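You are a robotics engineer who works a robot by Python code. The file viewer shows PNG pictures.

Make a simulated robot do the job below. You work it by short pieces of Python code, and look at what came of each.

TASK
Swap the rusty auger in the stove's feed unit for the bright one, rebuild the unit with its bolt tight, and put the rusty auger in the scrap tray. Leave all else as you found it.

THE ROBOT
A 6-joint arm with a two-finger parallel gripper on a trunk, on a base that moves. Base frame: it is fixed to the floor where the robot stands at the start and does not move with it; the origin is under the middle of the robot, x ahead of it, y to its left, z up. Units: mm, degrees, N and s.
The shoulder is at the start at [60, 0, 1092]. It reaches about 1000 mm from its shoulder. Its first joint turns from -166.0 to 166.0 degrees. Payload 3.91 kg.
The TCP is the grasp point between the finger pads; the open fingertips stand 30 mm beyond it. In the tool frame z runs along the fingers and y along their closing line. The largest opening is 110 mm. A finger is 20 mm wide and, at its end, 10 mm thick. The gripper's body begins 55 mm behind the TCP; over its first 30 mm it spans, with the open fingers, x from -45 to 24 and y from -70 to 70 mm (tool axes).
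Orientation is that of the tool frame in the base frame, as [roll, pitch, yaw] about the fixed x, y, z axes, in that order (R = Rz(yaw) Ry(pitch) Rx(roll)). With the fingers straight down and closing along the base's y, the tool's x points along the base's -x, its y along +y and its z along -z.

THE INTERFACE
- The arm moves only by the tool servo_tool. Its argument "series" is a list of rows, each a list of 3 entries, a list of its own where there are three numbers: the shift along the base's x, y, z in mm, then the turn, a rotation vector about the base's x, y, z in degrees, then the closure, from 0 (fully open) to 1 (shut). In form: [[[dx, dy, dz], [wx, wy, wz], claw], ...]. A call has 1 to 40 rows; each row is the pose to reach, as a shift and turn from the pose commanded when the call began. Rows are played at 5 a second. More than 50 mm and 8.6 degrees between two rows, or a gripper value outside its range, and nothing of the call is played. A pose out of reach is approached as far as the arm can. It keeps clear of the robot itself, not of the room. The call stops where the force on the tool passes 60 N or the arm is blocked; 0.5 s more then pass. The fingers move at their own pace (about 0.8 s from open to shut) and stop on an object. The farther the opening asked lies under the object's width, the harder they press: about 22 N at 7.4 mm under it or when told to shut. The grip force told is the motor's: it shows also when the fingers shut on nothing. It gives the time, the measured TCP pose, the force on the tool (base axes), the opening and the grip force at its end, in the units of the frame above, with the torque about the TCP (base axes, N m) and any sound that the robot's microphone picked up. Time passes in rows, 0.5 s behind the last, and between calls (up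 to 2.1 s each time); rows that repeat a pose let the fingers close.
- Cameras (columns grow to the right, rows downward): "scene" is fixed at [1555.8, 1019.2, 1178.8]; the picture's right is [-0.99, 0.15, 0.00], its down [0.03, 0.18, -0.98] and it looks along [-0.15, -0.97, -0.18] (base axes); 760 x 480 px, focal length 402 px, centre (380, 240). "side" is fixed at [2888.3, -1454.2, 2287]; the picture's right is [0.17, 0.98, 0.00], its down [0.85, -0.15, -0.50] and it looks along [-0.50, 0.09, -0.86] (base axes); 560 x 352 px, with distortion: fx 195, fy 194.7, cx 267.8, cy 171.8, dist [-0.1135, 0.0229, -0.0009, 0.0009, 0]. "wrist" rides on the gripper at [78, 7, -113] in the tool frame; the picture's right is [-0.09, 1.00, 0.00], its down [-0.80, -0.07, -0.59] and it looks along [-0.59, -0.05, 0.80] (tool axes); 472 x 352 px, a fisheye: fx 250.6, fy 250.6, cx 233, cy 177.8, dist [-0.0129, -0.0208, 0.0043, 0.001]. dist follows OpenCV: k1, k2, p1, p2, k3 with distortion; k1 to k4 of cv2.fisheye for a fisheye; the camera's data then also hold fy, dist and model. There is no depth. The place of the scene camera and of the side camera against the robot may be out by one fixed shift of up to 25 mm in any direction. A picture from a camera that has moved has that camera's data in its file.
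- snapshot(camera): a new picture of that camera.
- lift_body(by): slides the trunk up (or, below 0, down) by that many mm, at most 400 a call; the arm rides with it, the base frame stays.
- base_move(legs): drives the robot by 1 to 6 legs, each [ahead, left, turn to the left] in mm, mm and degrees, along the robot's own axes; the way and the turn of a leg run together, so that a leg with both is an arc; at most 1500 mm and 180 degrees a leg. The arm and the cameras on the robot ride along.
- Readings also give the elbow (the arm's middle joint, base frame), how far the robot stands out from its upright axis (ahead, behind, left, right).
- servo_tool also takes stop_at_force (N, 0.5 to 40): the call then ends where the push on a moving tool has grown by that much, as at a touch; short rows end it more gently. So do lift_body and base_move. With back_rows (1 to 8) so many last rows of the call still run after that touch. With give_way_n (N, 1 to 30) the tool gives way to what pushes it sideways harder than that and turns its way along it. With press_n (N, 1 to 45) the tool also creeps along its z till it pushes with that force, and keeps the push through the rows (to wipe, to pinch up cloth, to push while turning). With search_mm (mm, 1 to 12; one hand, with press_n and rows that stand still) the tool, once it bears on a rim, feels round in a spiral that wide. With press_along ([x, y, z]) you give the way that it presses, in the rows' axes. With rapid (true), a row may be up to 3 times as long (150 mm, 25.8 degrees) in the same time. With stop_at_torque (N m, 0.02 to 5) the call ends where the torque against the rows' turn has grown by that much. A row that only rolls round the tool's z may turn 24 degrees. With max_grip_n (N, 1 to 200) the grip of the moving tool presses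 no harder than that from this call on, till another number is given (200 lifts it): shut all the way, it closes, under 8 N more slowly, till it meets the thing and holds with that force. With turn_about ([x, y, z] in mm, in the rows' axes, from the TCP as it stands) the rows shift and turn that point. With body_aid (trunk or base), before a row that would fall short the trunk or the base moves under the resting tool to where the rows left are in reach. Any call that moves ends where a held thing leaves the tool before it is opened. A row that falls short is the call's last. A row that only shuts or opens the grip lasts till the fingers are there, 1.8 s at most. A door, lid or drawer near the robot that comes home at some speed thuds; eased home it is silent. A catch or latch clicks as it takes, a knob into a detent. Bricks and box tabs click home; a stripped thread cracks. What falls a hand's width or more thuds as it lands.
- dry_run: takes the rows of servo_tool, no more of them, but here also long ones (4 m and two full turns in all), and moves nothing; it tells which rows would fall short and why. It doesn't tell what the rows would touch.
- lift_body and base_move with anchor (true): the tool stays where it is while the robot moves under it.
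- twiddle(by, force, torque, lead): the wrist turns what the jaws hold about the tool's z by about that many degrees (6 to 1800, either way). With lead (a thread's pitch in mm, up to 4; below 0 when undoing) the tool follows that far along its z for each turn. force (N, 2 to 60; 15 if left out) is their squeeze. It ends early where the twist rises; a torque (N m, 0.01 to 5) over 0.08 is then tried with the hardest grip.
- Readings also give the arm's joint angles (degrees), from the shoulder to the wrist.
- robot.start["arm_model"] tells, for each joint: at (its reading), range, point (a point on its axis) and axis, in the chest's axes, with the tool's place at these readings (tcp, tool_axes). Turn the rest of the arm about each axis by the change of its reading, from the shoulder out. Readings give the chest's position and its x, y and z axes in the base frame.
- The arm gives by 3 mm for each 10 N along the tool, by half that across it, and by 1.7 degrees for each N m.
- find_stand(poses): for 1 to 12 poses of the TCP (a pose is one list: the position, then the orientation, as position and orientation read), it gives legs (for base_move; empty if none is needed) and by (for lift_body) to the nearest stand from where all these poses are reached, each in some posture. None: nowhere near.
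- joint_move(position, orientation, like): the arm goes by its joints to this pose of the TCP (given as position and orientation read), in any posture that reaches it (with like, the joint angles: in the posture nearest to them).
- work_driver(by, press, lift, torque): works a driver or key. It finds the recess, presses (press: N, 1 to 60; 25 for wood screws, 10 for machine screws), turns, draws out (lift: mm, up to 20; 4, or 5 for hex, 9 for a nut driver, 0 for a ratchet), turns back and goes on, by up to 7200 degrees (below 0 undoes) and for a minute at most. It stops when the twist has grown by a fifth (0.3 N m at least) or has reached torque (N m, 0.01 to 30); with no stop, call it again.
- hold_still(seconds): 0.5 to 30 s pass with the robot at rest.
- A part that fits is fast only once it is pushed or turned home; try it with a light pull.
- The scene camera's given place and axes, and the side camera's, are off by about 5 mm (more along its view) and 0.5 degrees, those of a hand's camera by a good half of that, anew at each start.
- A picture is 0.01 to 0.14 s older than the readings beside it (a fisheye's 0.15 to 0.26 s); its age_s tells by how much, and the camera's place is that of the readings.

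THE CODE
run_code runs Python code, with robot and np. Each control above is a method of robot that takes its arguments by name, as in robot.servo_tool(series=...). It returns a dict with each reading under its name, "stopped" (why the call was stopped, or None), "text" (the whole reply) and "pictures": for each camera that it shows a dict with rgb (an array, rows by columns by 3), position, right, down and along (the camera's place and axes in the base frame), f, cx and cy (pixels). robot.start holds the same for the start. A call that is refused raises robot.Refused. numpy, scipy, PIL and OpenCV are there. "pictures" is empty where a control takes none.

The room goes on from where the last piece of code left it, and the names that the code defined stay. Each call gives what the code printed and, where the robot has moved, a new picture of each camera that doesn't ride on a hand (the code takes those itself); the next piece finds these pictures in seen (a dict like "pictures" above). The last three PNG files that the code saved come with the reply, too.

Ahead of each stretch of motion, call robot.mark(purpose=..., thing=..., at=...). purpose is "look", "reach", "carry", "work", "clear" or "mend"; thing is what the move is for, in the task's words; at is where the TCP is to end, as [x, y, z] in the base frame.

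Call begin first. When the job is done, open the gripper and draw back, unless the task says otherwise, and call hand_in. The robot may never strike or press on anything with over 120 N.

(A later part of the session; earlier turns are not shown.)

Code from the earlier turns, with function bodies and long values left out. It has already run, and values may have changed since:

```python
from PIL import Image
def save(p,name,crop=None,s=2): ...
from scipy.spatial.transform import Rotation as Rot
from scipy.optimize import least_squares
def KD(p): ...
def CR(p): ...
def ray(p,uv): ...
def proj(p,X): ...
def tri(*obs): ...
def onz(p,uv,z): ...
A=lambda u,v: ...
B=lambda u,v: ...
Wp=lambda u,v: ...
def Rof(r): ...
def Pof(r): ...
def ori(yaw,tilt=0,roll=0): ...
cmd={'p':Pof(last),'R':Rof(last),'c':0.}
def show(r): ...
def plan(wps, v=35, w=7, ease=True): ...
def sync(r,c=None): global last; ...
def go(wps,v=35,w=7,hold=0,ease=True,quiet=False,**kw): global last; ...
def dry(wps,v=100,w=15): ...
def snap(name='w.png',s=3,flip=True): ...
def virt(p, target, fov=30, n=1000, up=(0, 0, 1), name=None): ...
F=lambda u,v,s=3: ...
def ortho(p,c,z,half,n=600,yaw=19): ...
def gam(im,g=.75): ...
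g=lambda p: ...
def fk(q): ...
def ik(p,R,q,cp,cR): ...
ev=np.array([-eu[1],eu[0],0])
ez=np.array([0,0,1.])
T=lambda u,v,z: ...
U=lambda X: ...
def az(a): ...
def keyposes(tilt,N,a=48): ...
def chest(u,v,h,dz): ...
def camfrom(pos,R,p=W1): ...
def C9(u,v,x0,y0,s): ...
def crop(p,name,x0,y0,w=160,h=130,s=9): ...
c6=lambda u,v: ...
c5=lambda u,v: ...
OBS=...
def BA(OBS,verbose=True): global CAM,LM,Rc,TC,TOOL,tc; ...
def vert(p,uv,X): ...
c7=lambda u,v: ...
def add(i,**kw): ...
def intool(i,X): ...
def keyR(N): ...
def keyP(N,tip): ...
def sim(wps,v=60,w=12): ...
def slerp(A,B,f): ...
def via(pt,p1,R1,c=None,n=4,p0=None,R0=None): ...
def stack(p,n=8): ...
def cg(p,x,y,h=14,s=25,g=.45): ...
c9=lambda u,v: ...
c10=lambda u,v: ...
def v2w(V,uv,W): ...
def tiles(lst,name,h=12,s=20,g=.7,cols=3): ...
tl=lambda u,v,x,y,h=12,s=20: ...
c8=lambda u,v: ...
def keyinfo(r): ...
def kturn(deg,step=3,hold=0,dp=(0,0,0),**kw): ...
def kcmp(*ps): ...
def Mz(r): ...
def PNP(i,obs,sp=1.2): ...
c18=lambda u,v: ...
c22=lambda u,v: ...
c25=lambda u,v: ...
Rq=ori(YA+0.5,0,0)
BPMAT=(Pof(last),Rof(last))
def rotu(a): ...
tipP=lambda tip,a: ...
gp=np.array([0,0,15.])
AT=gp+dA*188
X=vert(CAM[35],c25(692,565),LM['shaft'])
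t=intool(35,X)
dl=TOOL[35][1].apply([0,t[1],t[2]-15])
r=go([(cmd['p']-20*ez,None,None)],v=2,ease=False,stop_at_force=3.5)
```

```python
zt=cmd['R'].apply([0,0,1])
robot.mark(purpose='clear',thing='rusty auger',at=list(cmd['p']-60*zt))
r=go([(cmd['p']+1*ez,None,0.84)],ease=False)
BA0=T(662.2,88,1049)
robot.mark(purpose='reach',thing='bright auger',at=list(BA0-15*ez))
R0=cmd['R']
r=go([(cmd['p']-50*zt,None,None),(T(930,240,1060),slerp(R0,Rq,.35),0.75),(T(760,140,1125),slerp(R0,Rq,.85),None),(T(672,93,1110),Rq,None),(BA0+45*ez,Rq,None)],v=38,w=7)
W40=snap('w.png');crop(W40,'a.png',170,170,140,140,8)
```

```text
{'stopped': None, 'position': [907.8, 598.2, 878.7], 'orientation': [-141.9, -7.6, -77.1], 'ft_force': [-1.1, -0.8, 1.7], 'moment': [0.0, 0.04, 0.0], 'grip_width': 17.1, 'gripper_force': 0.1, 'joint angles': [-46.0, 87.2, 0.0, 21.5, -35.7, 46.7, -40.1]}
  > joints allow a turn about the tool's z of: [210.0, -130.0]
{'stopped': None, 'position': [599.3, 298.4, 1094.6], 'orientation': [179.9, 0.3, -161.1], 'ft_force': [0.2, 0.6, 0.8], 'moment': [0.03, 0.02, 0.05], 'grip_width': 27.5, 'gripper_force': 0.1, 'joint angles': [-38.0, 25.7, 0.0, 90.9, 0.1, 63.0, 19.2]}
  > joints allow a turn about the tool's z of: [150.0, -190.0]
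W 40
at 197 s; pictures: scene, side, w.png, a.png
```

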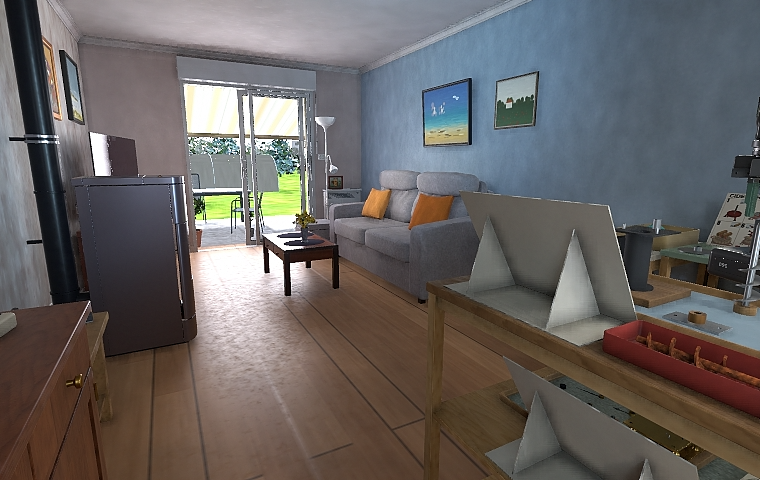

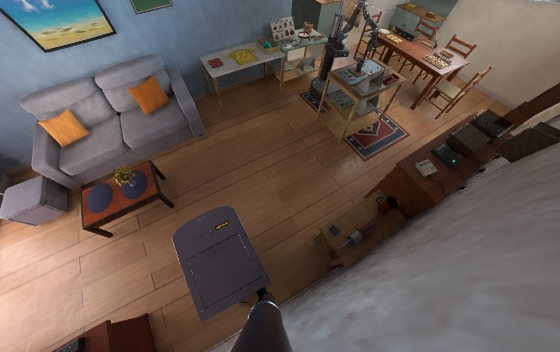

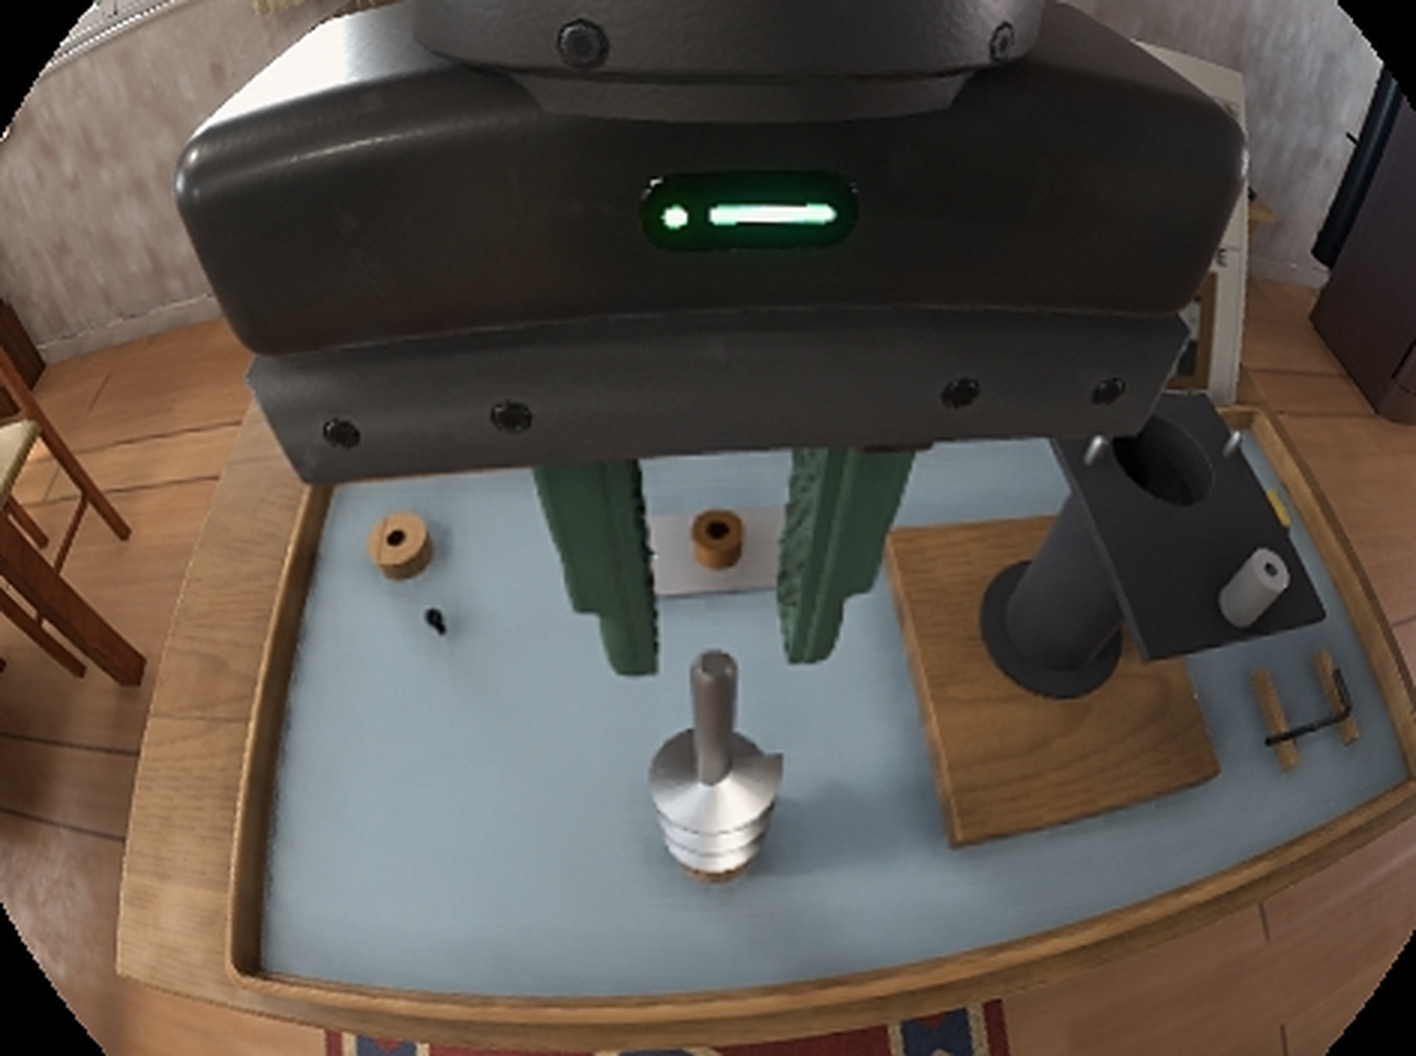

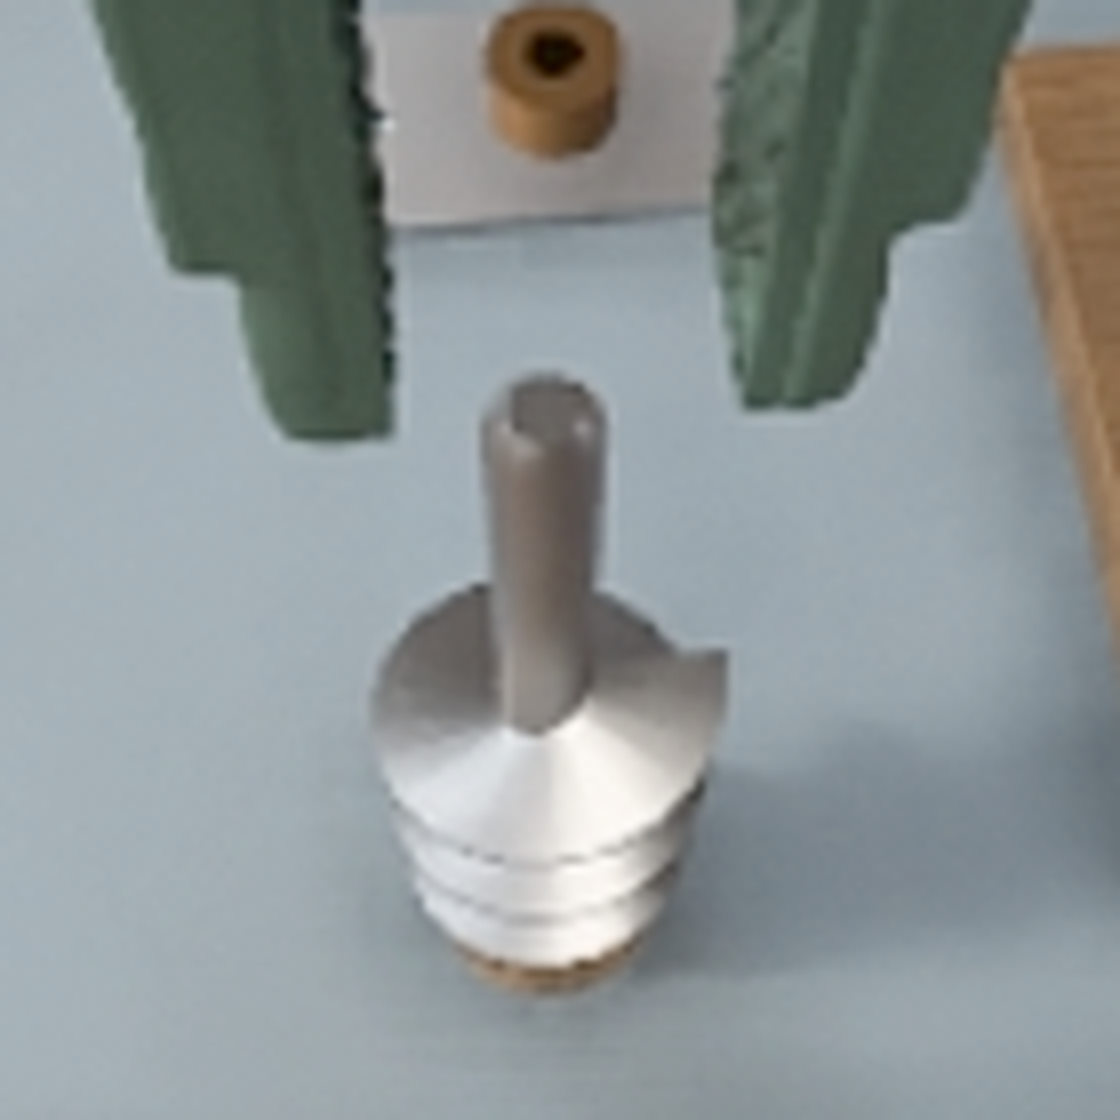

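```python
add(40,augtop=c7(548,405),holder=F(395,538),post=F(1271,568),plNL=F(1146,657),plNR=F(1326,616),bNL=F(957,843),bNR=F(1221,770),pinL=F(1101,438),pinR=F(1238,433))
add(35,augtop=F(269,766),plNR=c25(183,913),plNL=F(333,850),pinR=c25(972,762),pinL=c25(527,849))
add(32,augtop=F(91,945),post=F(737,971),holder=F(146,675),plNR=F(911,993),plNL=F(556,1023),matFR=F(1103,555))
BA(OBS,False);t=intool(40,LM['augtop']);print(U(LM['augtop']),t,U(LM['shaft']),U(TOOL[40][1].apply([0,0,100])))
dl=LM['augtop']-15*ez-TOOL[40][0]
Rv=Rot.from_rotvec(ev*0.2,degrees=True)*cmd['R']
r=go([(cmd['p']+dl*[1,1,.3],Rv,None),(cmd['p']+dl,None,0.78)],v=18,quiet=True)
r=go([(None,None,1)],ease=False)
W41=snap('b.png',s=2);PNP(41,{})
AUGCMD=cmd['p'].copy(); off=cmd['p']-(LM['augtop']-15*ez)
robot.mark(purpose='carry',thing='bright auger into the tube',at=list(LM['shaft']-15*ez))
r=go([(cmd['p']+24*ez,None,None)],v=5,ease=False,stop_at_force=12)
```

```text
handeye [ 3.83  0.67 -7.18  0.1  -0.42 -0.26  1.  ] sd [0.3  0.22 0.39 0.05 0.06 0.06 0.31] cost 165.32044074672015
[ 662.29   87.98 1050.04] [ 0.74  1.31 44.72] [ 753.57 -111.12 1070.14] [   0.54    0.12 -100.  ]
{'stopped': None, 'position': [598.1, 298.6, 1034.2], 'orientation': [179.8, 0.2, -161.1], 'ft_force': [-1.0, 0.6, 0.4], 'moment': [0.11, 0.0, 0.03], 'grip_width': 11.5, 'gripper_force': 21.9, 'joint angles': [-38.1, 30.9, 0.0, 94.9, 0.2, 53.9, 19.2]}
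  > mean force: [0.07, 0.47, 0.12]
  > joints allow a turn about the tool's z of: [150.0, -190.0]
W 41
{'stopped': None, 'position': [596.7, 298.8, 1058.6], 'orientation': [180.0, 0.1, -161.1], 'ft_force': [1.6, -0.1, -2.9], 'moment': [0.02, -0.01, 0.03], 'grip_width': 11.5, 'gripper_force': 21.7, 'joint angles': [-38.5, 28.6, 0.0, 93.4, 0.0, 57.9, 19.6]}
  > joints allow a turn about the tool's z of: [150.0, -190.0]
at 200 s; pictures: scene, side, b.png
```

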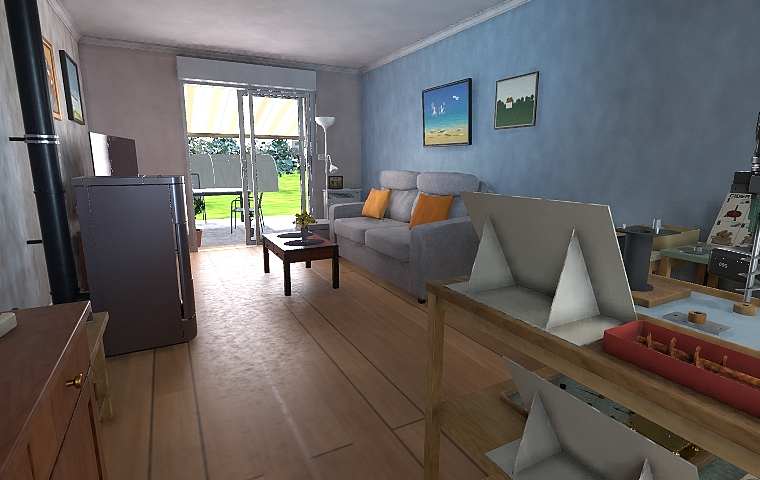

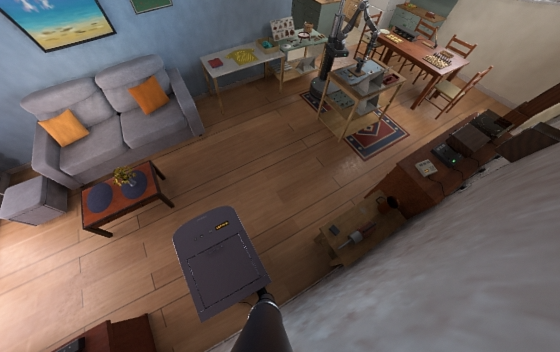

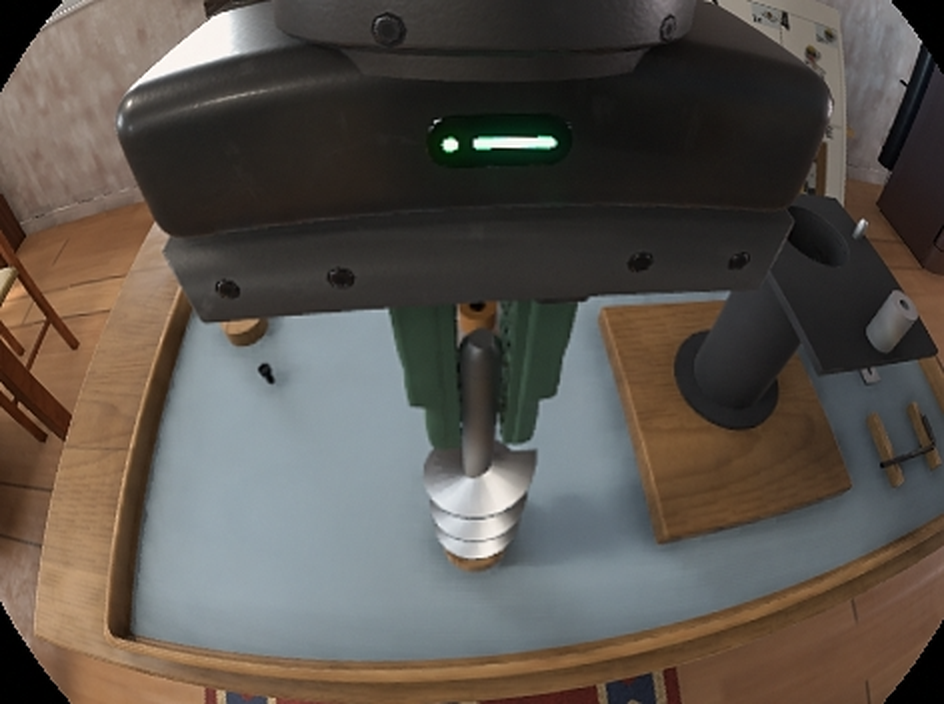

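```python
AX=LM['shaft']*[1,1,0]
r=go([(T(672,70,1160),None,None),(T(705,0,1232),None,None),(T(748,-98,1234),None,None),(AX+1204*ez,None,None)],v=32)
W42=snap('w.png');stack(W42,4);crop(W42,'a.png',170,200,140,140,8)
Vq=virt(seen['scene'],T(753,-111,1110),14,n=1000,name='b.png')
```

```text
{'stopped': None, 'position': [751.2, 136.8, 1204.4], 'orientation': [179.9, 0.2, -161.1], 'ft_force': [0.0, -0.2, -3.4], 'moment': [-0.01, 0.03, -0.02], 'grip_width': 11.5, 'gripper_force': 22.1, 'joint angles': [-13.4, 31.6, 0.0, 63.1, 0.1, 85.2, -5.5]}
  > joints allow a turn about the tool's z of: [170.0, -160.0]
W 42
at 203 s; pictures: scene, side, w.png, a.png, b.png
```

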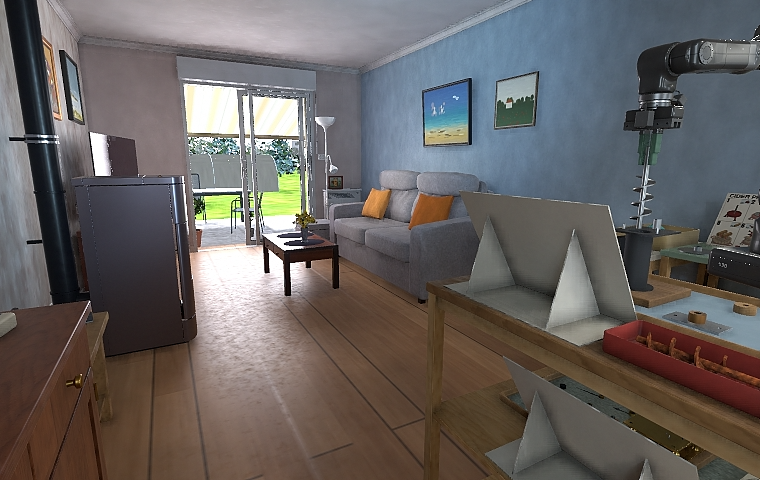

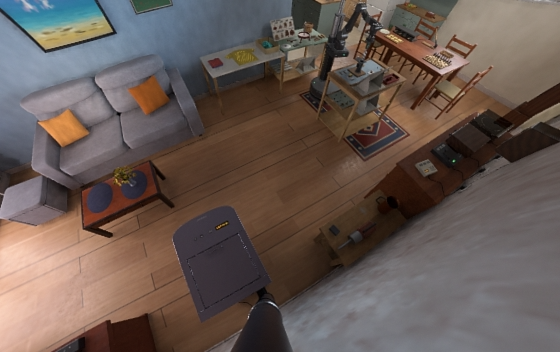

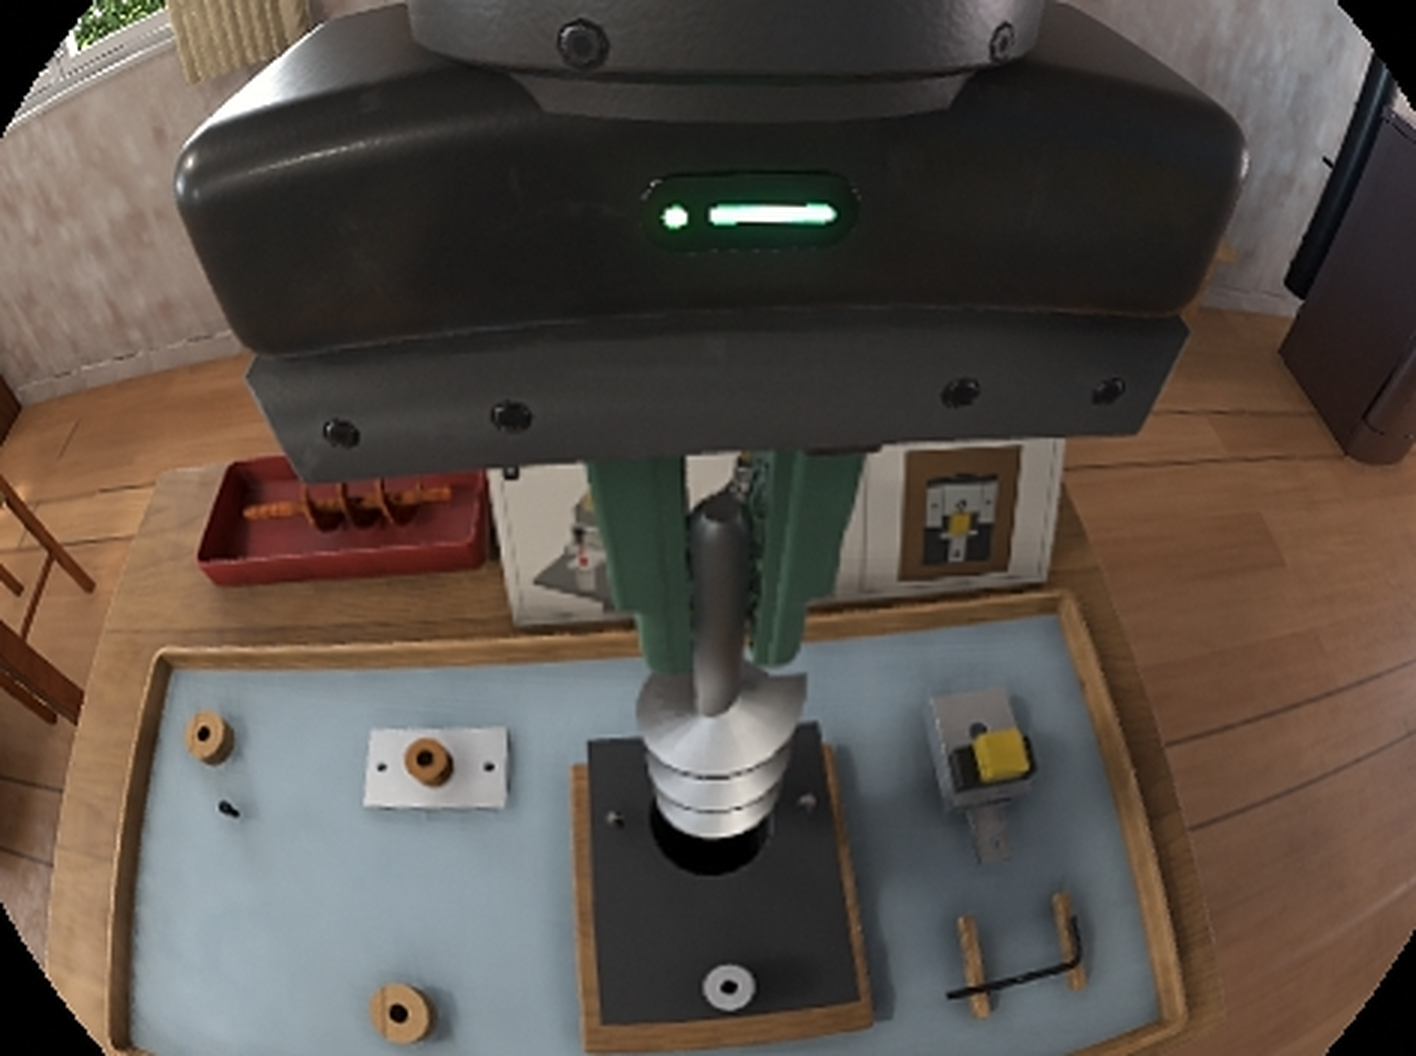

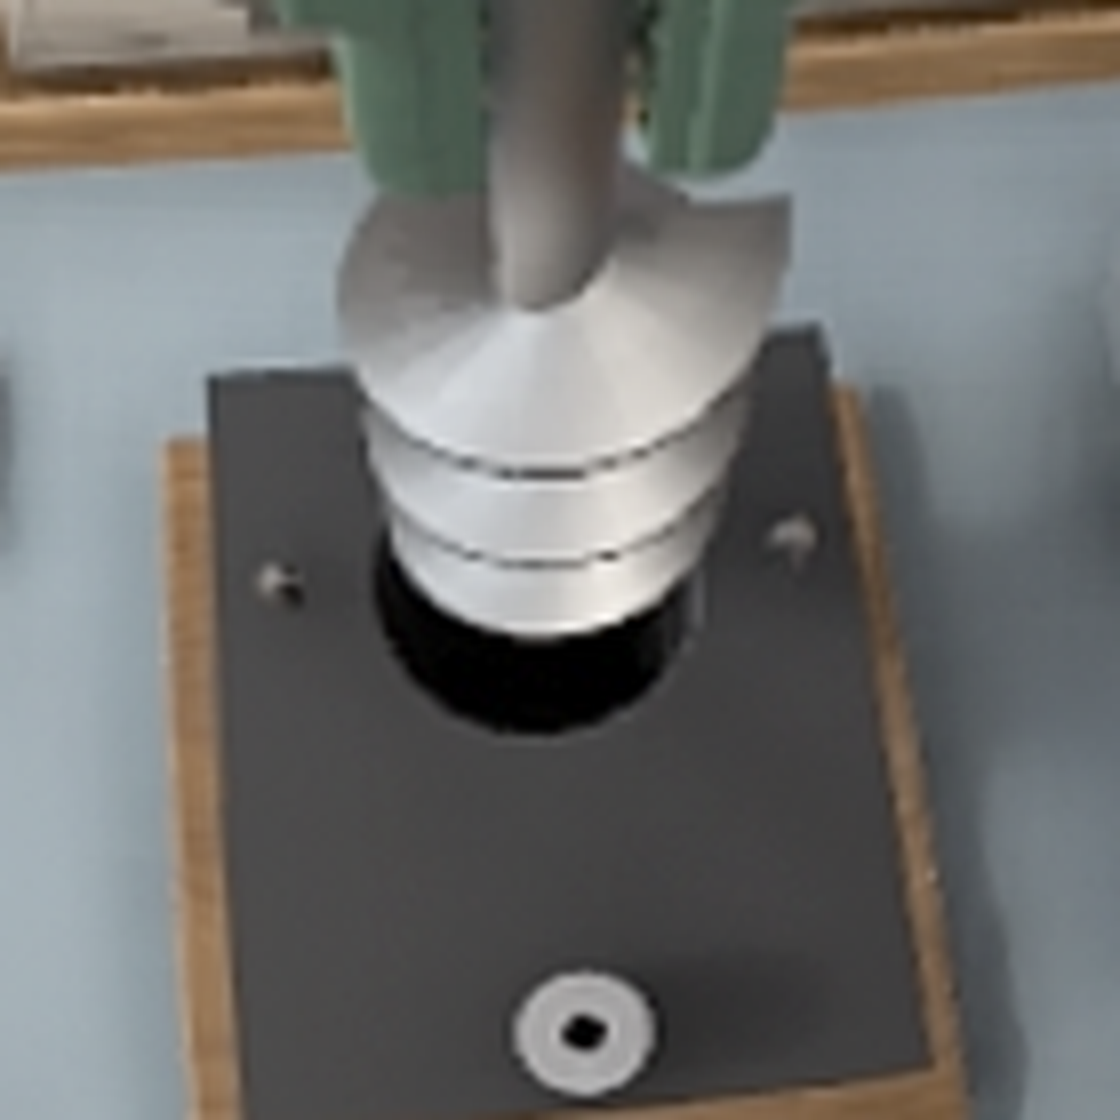

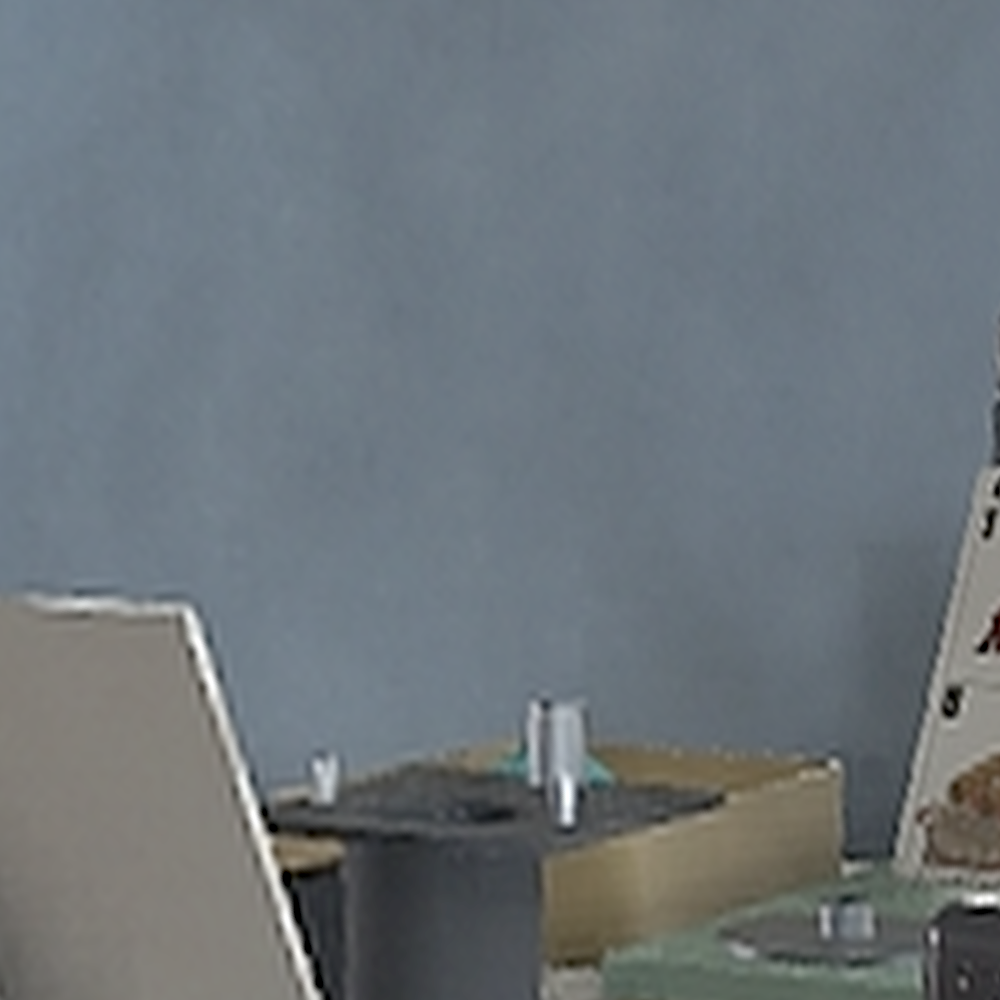

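```python
c42=lambda u,v:C9(u,v,170,200,8)
PNP(42,dict(post=c42(584,1032),plNR=c42(935,1063),pinL=c42(275,580),pinR=c42(793,532),holder=F(203,734),plNL=F(601,1024),bFR=c42(853,381),matFR=F(1058,618)))
PNP(41,dict(post=F(904,304,2),plNL=F(819,373,2),plNR=F(937,353,2),bNL=F(664,539,2),bNR=F(851,486,2)))
stand=onz(CAM[42],F(398,1014),864.5);print('stand',U(stand),intool(41,stand),'top',intool(41,LM['augtop']))
print('axis in tool',intool(42,AX+1009*ez),intool(42,AX+1204*ez))
ring=np.array([U(onz(CAM[42],c42(*uv),1009.3))[:2] for uv in [(373,585),(400,668),(460,719),(540,737),(620,715),(680,662),(704,600)]])
s=least_squares(lambda x:np.linalg.norm(ring-x[:2],axis=1)-x[2],[753,-111,25]);print(s.x)
Vq=virt(seen['scene'],T(753,-111,1110),14,n=1000,name='b.png')
```

```text
pnp [-0.41  0.07 -0.31  0.   -0.01 -0.03] [-0.34  0.16  0.2  -0.58  0.22  0.28 -0.07 -0.19 -0.43  0.25 -0.03 -0.01  0.07 -0.33  0.33  0.45]
pnp [ 1.43 -2.55  0.65 -0.05 -0.04 -0.01] [ 0.31 -0.77 -0.48  0.51  0.22  0.05 -0.13  0.35 -0.47  0.05]
stand [661.81  88.1  864.5 ] [  1.75   3.23 171.2 ] top [  0.62   3.57 -14.34]
axis in tool [  1.19   2.66 195.93] [0.56 3.03 0.93]
[ 753.95 -111.54   26.48]
at 203 s; pictures: b.png
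```

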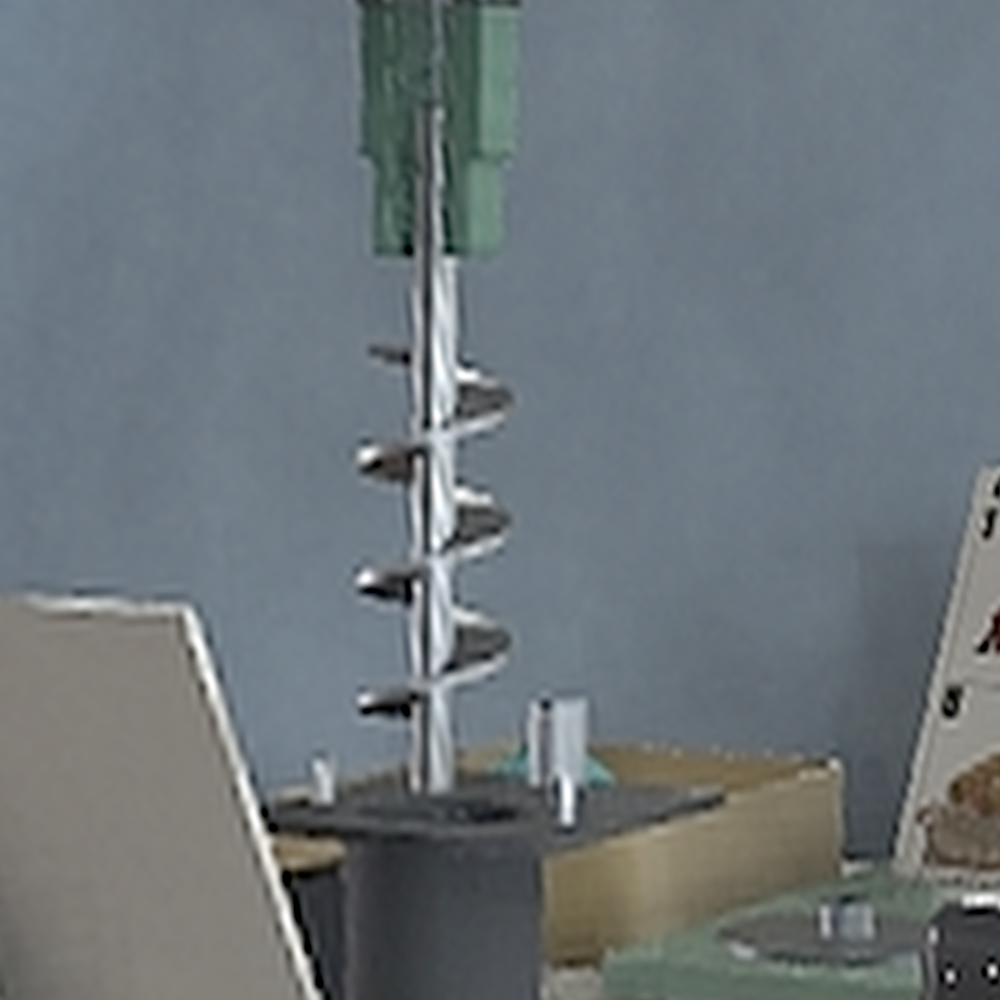

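```python
r=go([(cmd['p']+T(-1.2,2.8,-10),None,None),(cmd['p']+T(-1.2,2.8,-125),None,None)],v=5,ease=False,stop_at_force=5)
if not r['stopped']:
    r=go([(cmd['p']-30*ez,None,None)],v=2.5,ease=False,stop_at_force=6)
print(U(Pof(r)))
W43=snap('w.png')
```

```text
{'stopped': None, 'position': [747.6, 140.6, 1079.3], 'orientation': [179.9, 0.1, -161.1], 'ft_force': [-1.0, 0.4, -3.0], 'moment': [0.0, -0.01, -0.04], 'grip_width': 11.5, 'gripper_force': 21.4, 'joint angles': [-13.8, 37.5, 0.0, 74.7, 0.1, 67.6, -5.1]}
  > joints allow a turn about the tool's z of: [170.0, -160.0]
{'stopped': "stopped in row 12: the force on the tool changed by as much as was asked; the commanded pose now lies on the row's line, as far along as the tool got", 'position': [747.6, 141.6, 1054.9], 'orientation': [180.0, 0.4, -161.1], 'ft_force': [1.6, 0.0, -1.3], 'moment': [-0.01, -0.07, -0.01], 'grip_width': 11.5, 'gripper_force': 22.0, 'joint angles': [-13.8, 39.1, 0.0, 76.7, 0.1, 63.8, -5.1]}
  > joints allow a turn about the tool's z of: [170.0, -160.0]
  > stopped in row 12: the force on the tool changed by as much as was asked; the commanded pose now lies on the row's line, as far along as the tool got
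[ 752.97 -109.51 1054.9 ]
W 43
at 212 s; pictures: scene, side, w.png
```

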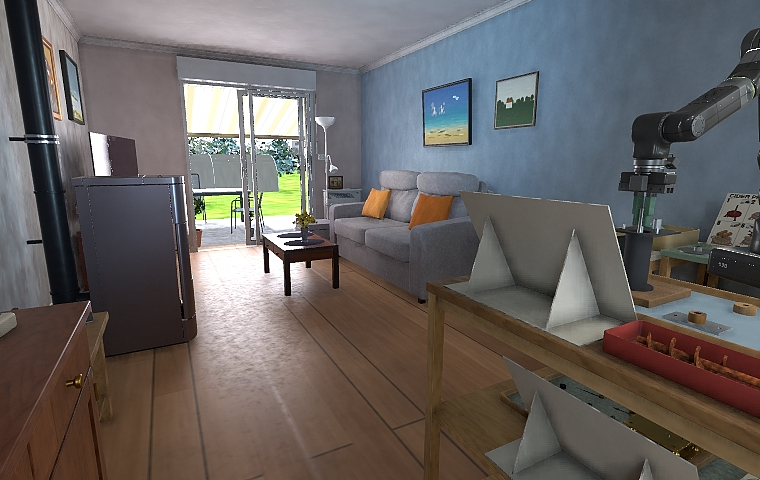

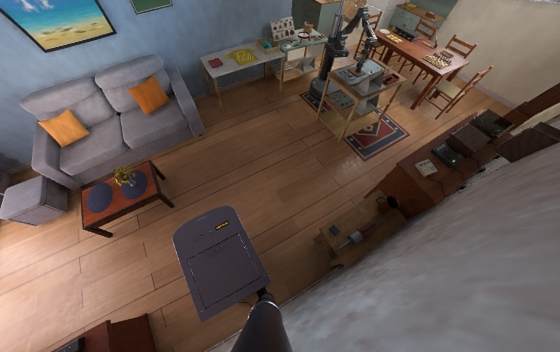

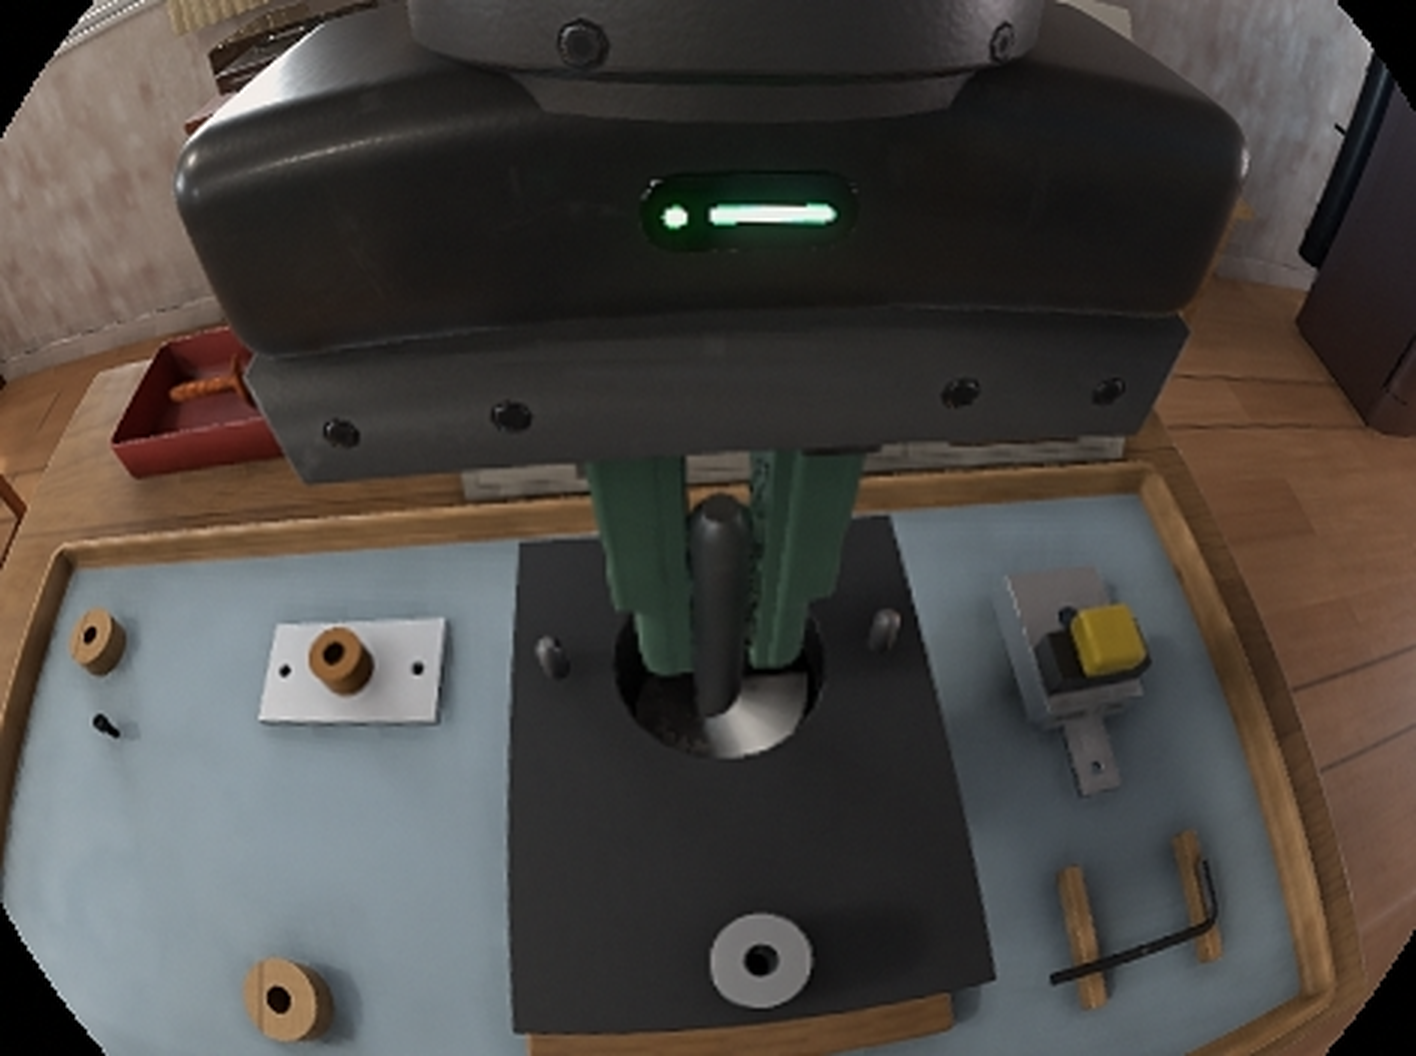

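```python
robot.mark(purpose='clear',thing='bright auger',at=list(cmd['p']+62*ez))
r=go([(None,None,0.8)],ease=False,quiet=True)
W44=snap('b.png');stack(W44,4)
pb,Rb_=BPMAT; PNP(34,{}); pb=(TOOL[33][0]+TOOL[34][0])/2
robot.mark(purpose='reach',thing='bearing plate',at=list(pb))
r=go([(cmd['p']+60*ez,None,None),(T(778,-35,1120),Rb_,0.58),(T(822,50,1070),None,None),(pb+100*ez,None,None),(pb+25*ez,None,None)],v=38)
W45=snap('w.png');crop(W45,'a.png',130,140,220,160,6.5)
```

```text
W 44
Traceback (most recent call last):
  File "code56", line 5, in <module>
    pb,Rb_=BPMAT; PNP(34,{}); pb=(TOOL[33][0]+TOOL[34][0])/2
                                  ~~~~^^^^
KeyError: 33
at 214 s; pictures: scene, side, b.png
```

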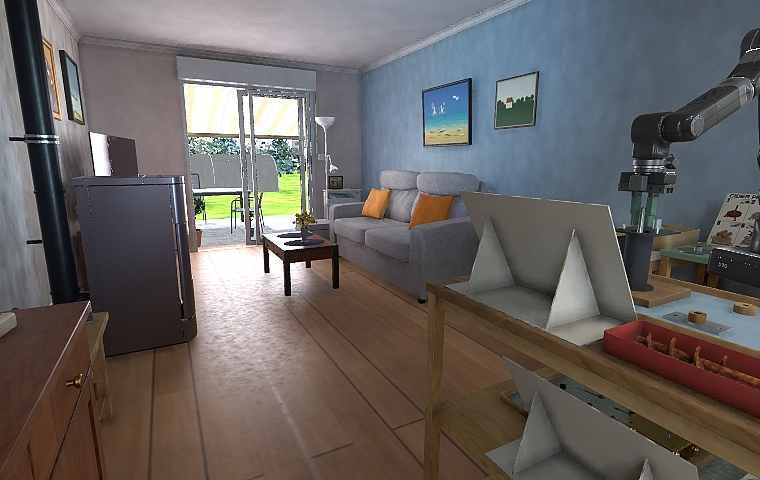

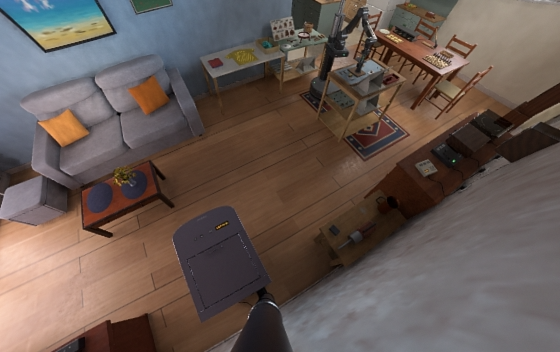

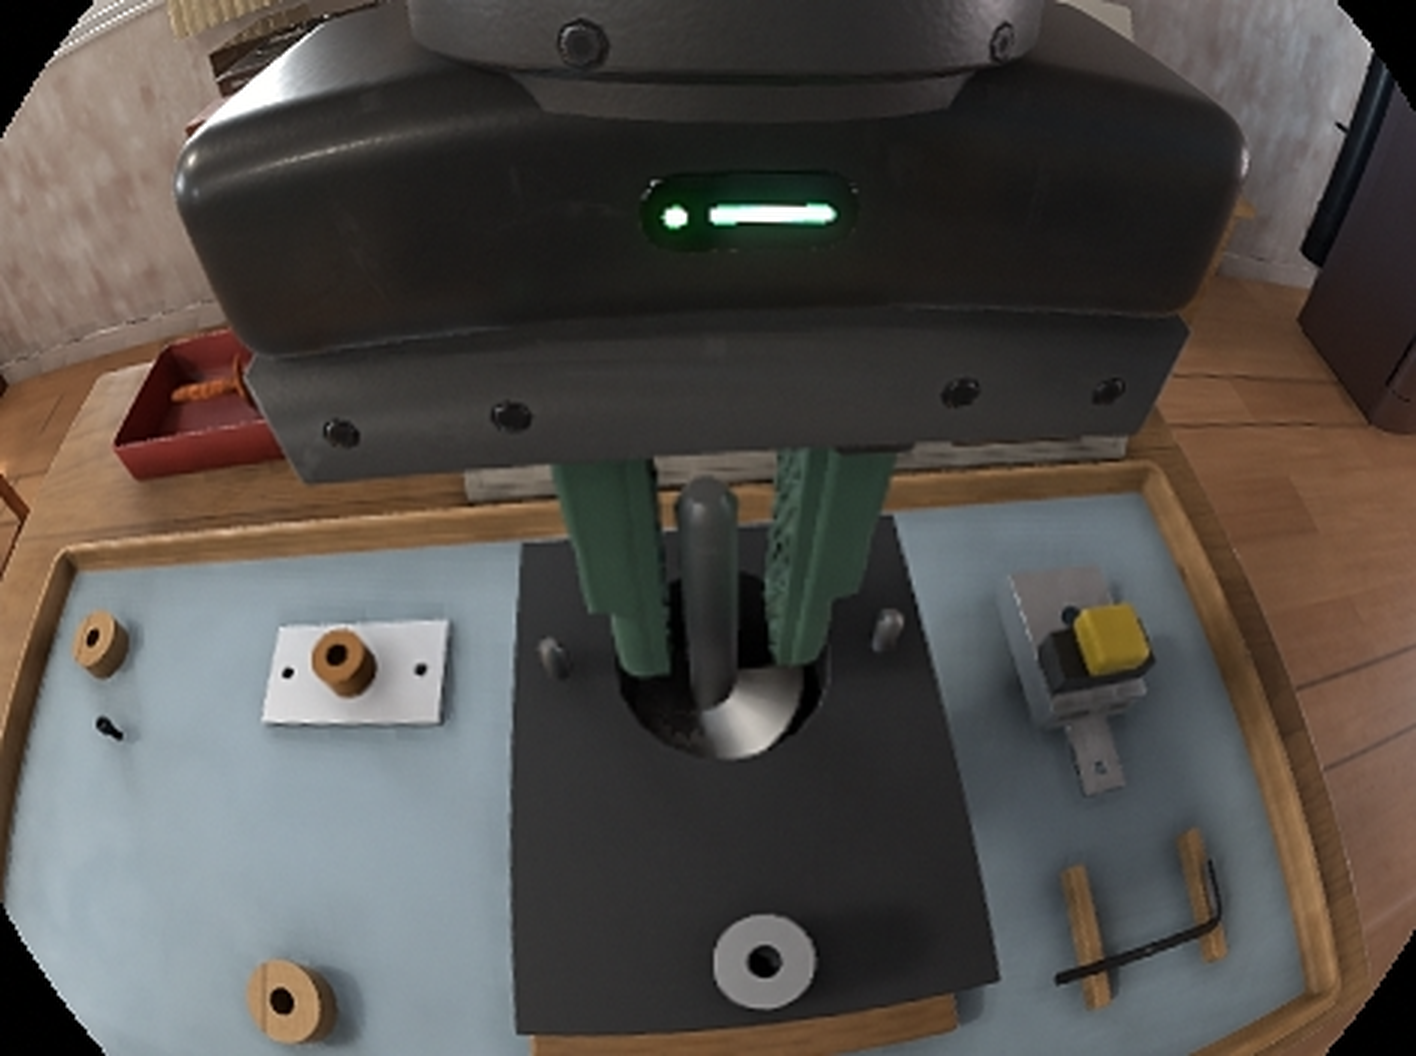

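```python
PNP(43,dict(post=F(761,961),plNR=F(996,978),plNL=F(513,1030),pinL=F(547,644),pinR=F(888,618),holder=F(90,635),matFR=F(1139,494)))
PNP(44,dict(post=F(765,962),plNR=F(1000,978),plNL=F(517,1032),pinL=F(550,645),pinR=F(892,618),holder=F(93,637),matFR=F(1142,493)))
print(U(onz(CAM[43],F(721,510),1070)),U(onz(CAM[44],F(707,492),1070)))
Image.fromarray(np.hstack([cg(W43,238,172,18,19,.5),cg(W44,238,172,18,19,.5)])).save('b.png')
PNP(33,{});pb=(TOOL[33][0]+TOOL[34][0])/2
robot.mark(purpose='reach',thing='bearing plate',at=list(pb))
r=go([(cmd['p']+T(0,1.5,15),None,None),(cmd['p']+T(0,2,60),None,None),(T(778,-35,1120),Rb_,0.58),(T(822,50,1070),None,None),(pb+100*ez,None,None),(pb+25*ez,None,None)],v=38)
W45=snap('w.png');crop(W45,'a.png',130,140,220,160,6.5)
```

```text
pnp [ 0.31 -1.11  0.09  0.    0.06  0.02] [-0.4   0.65  0.34 -0.4  -0.35 -0.48  0.48 -0.14  0.05  0.39  0.01  0.07 -0.2  -0.4 ]
pnp [ 0.41 -0.69  0.05 -0.07  0.   -0.02] [-0.34  0.58  0.25 -0.52 -0.32 -0.27  0.43 -0.2   0.18  0.39 -0.18  0.05 -0.43 -0.17]
[ 752.51 -111.06 1070.  ] [ 757.04 -108.46 1070.  ]
{'stopped': None, 'position': [766.1, 341.0, 905.9], 'orientation': [179.8, 0.2, -160.6], 'ft_force': [0.0, -0.6, 0.0], 'moment': [0.0, 0.02, -0.01], 'grip_width': 45.8, 'gripper_force': 0.1, 'joint angles': [-31.6, 59.3, 0.0, 65.6, 0.1, 54.9, 12.1]}
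  > joints allow a turn about the tool's z of: [160.0, -180.0]
W 45
at 217 s; pictures: scene, side, b.png, w.png, a.png
```

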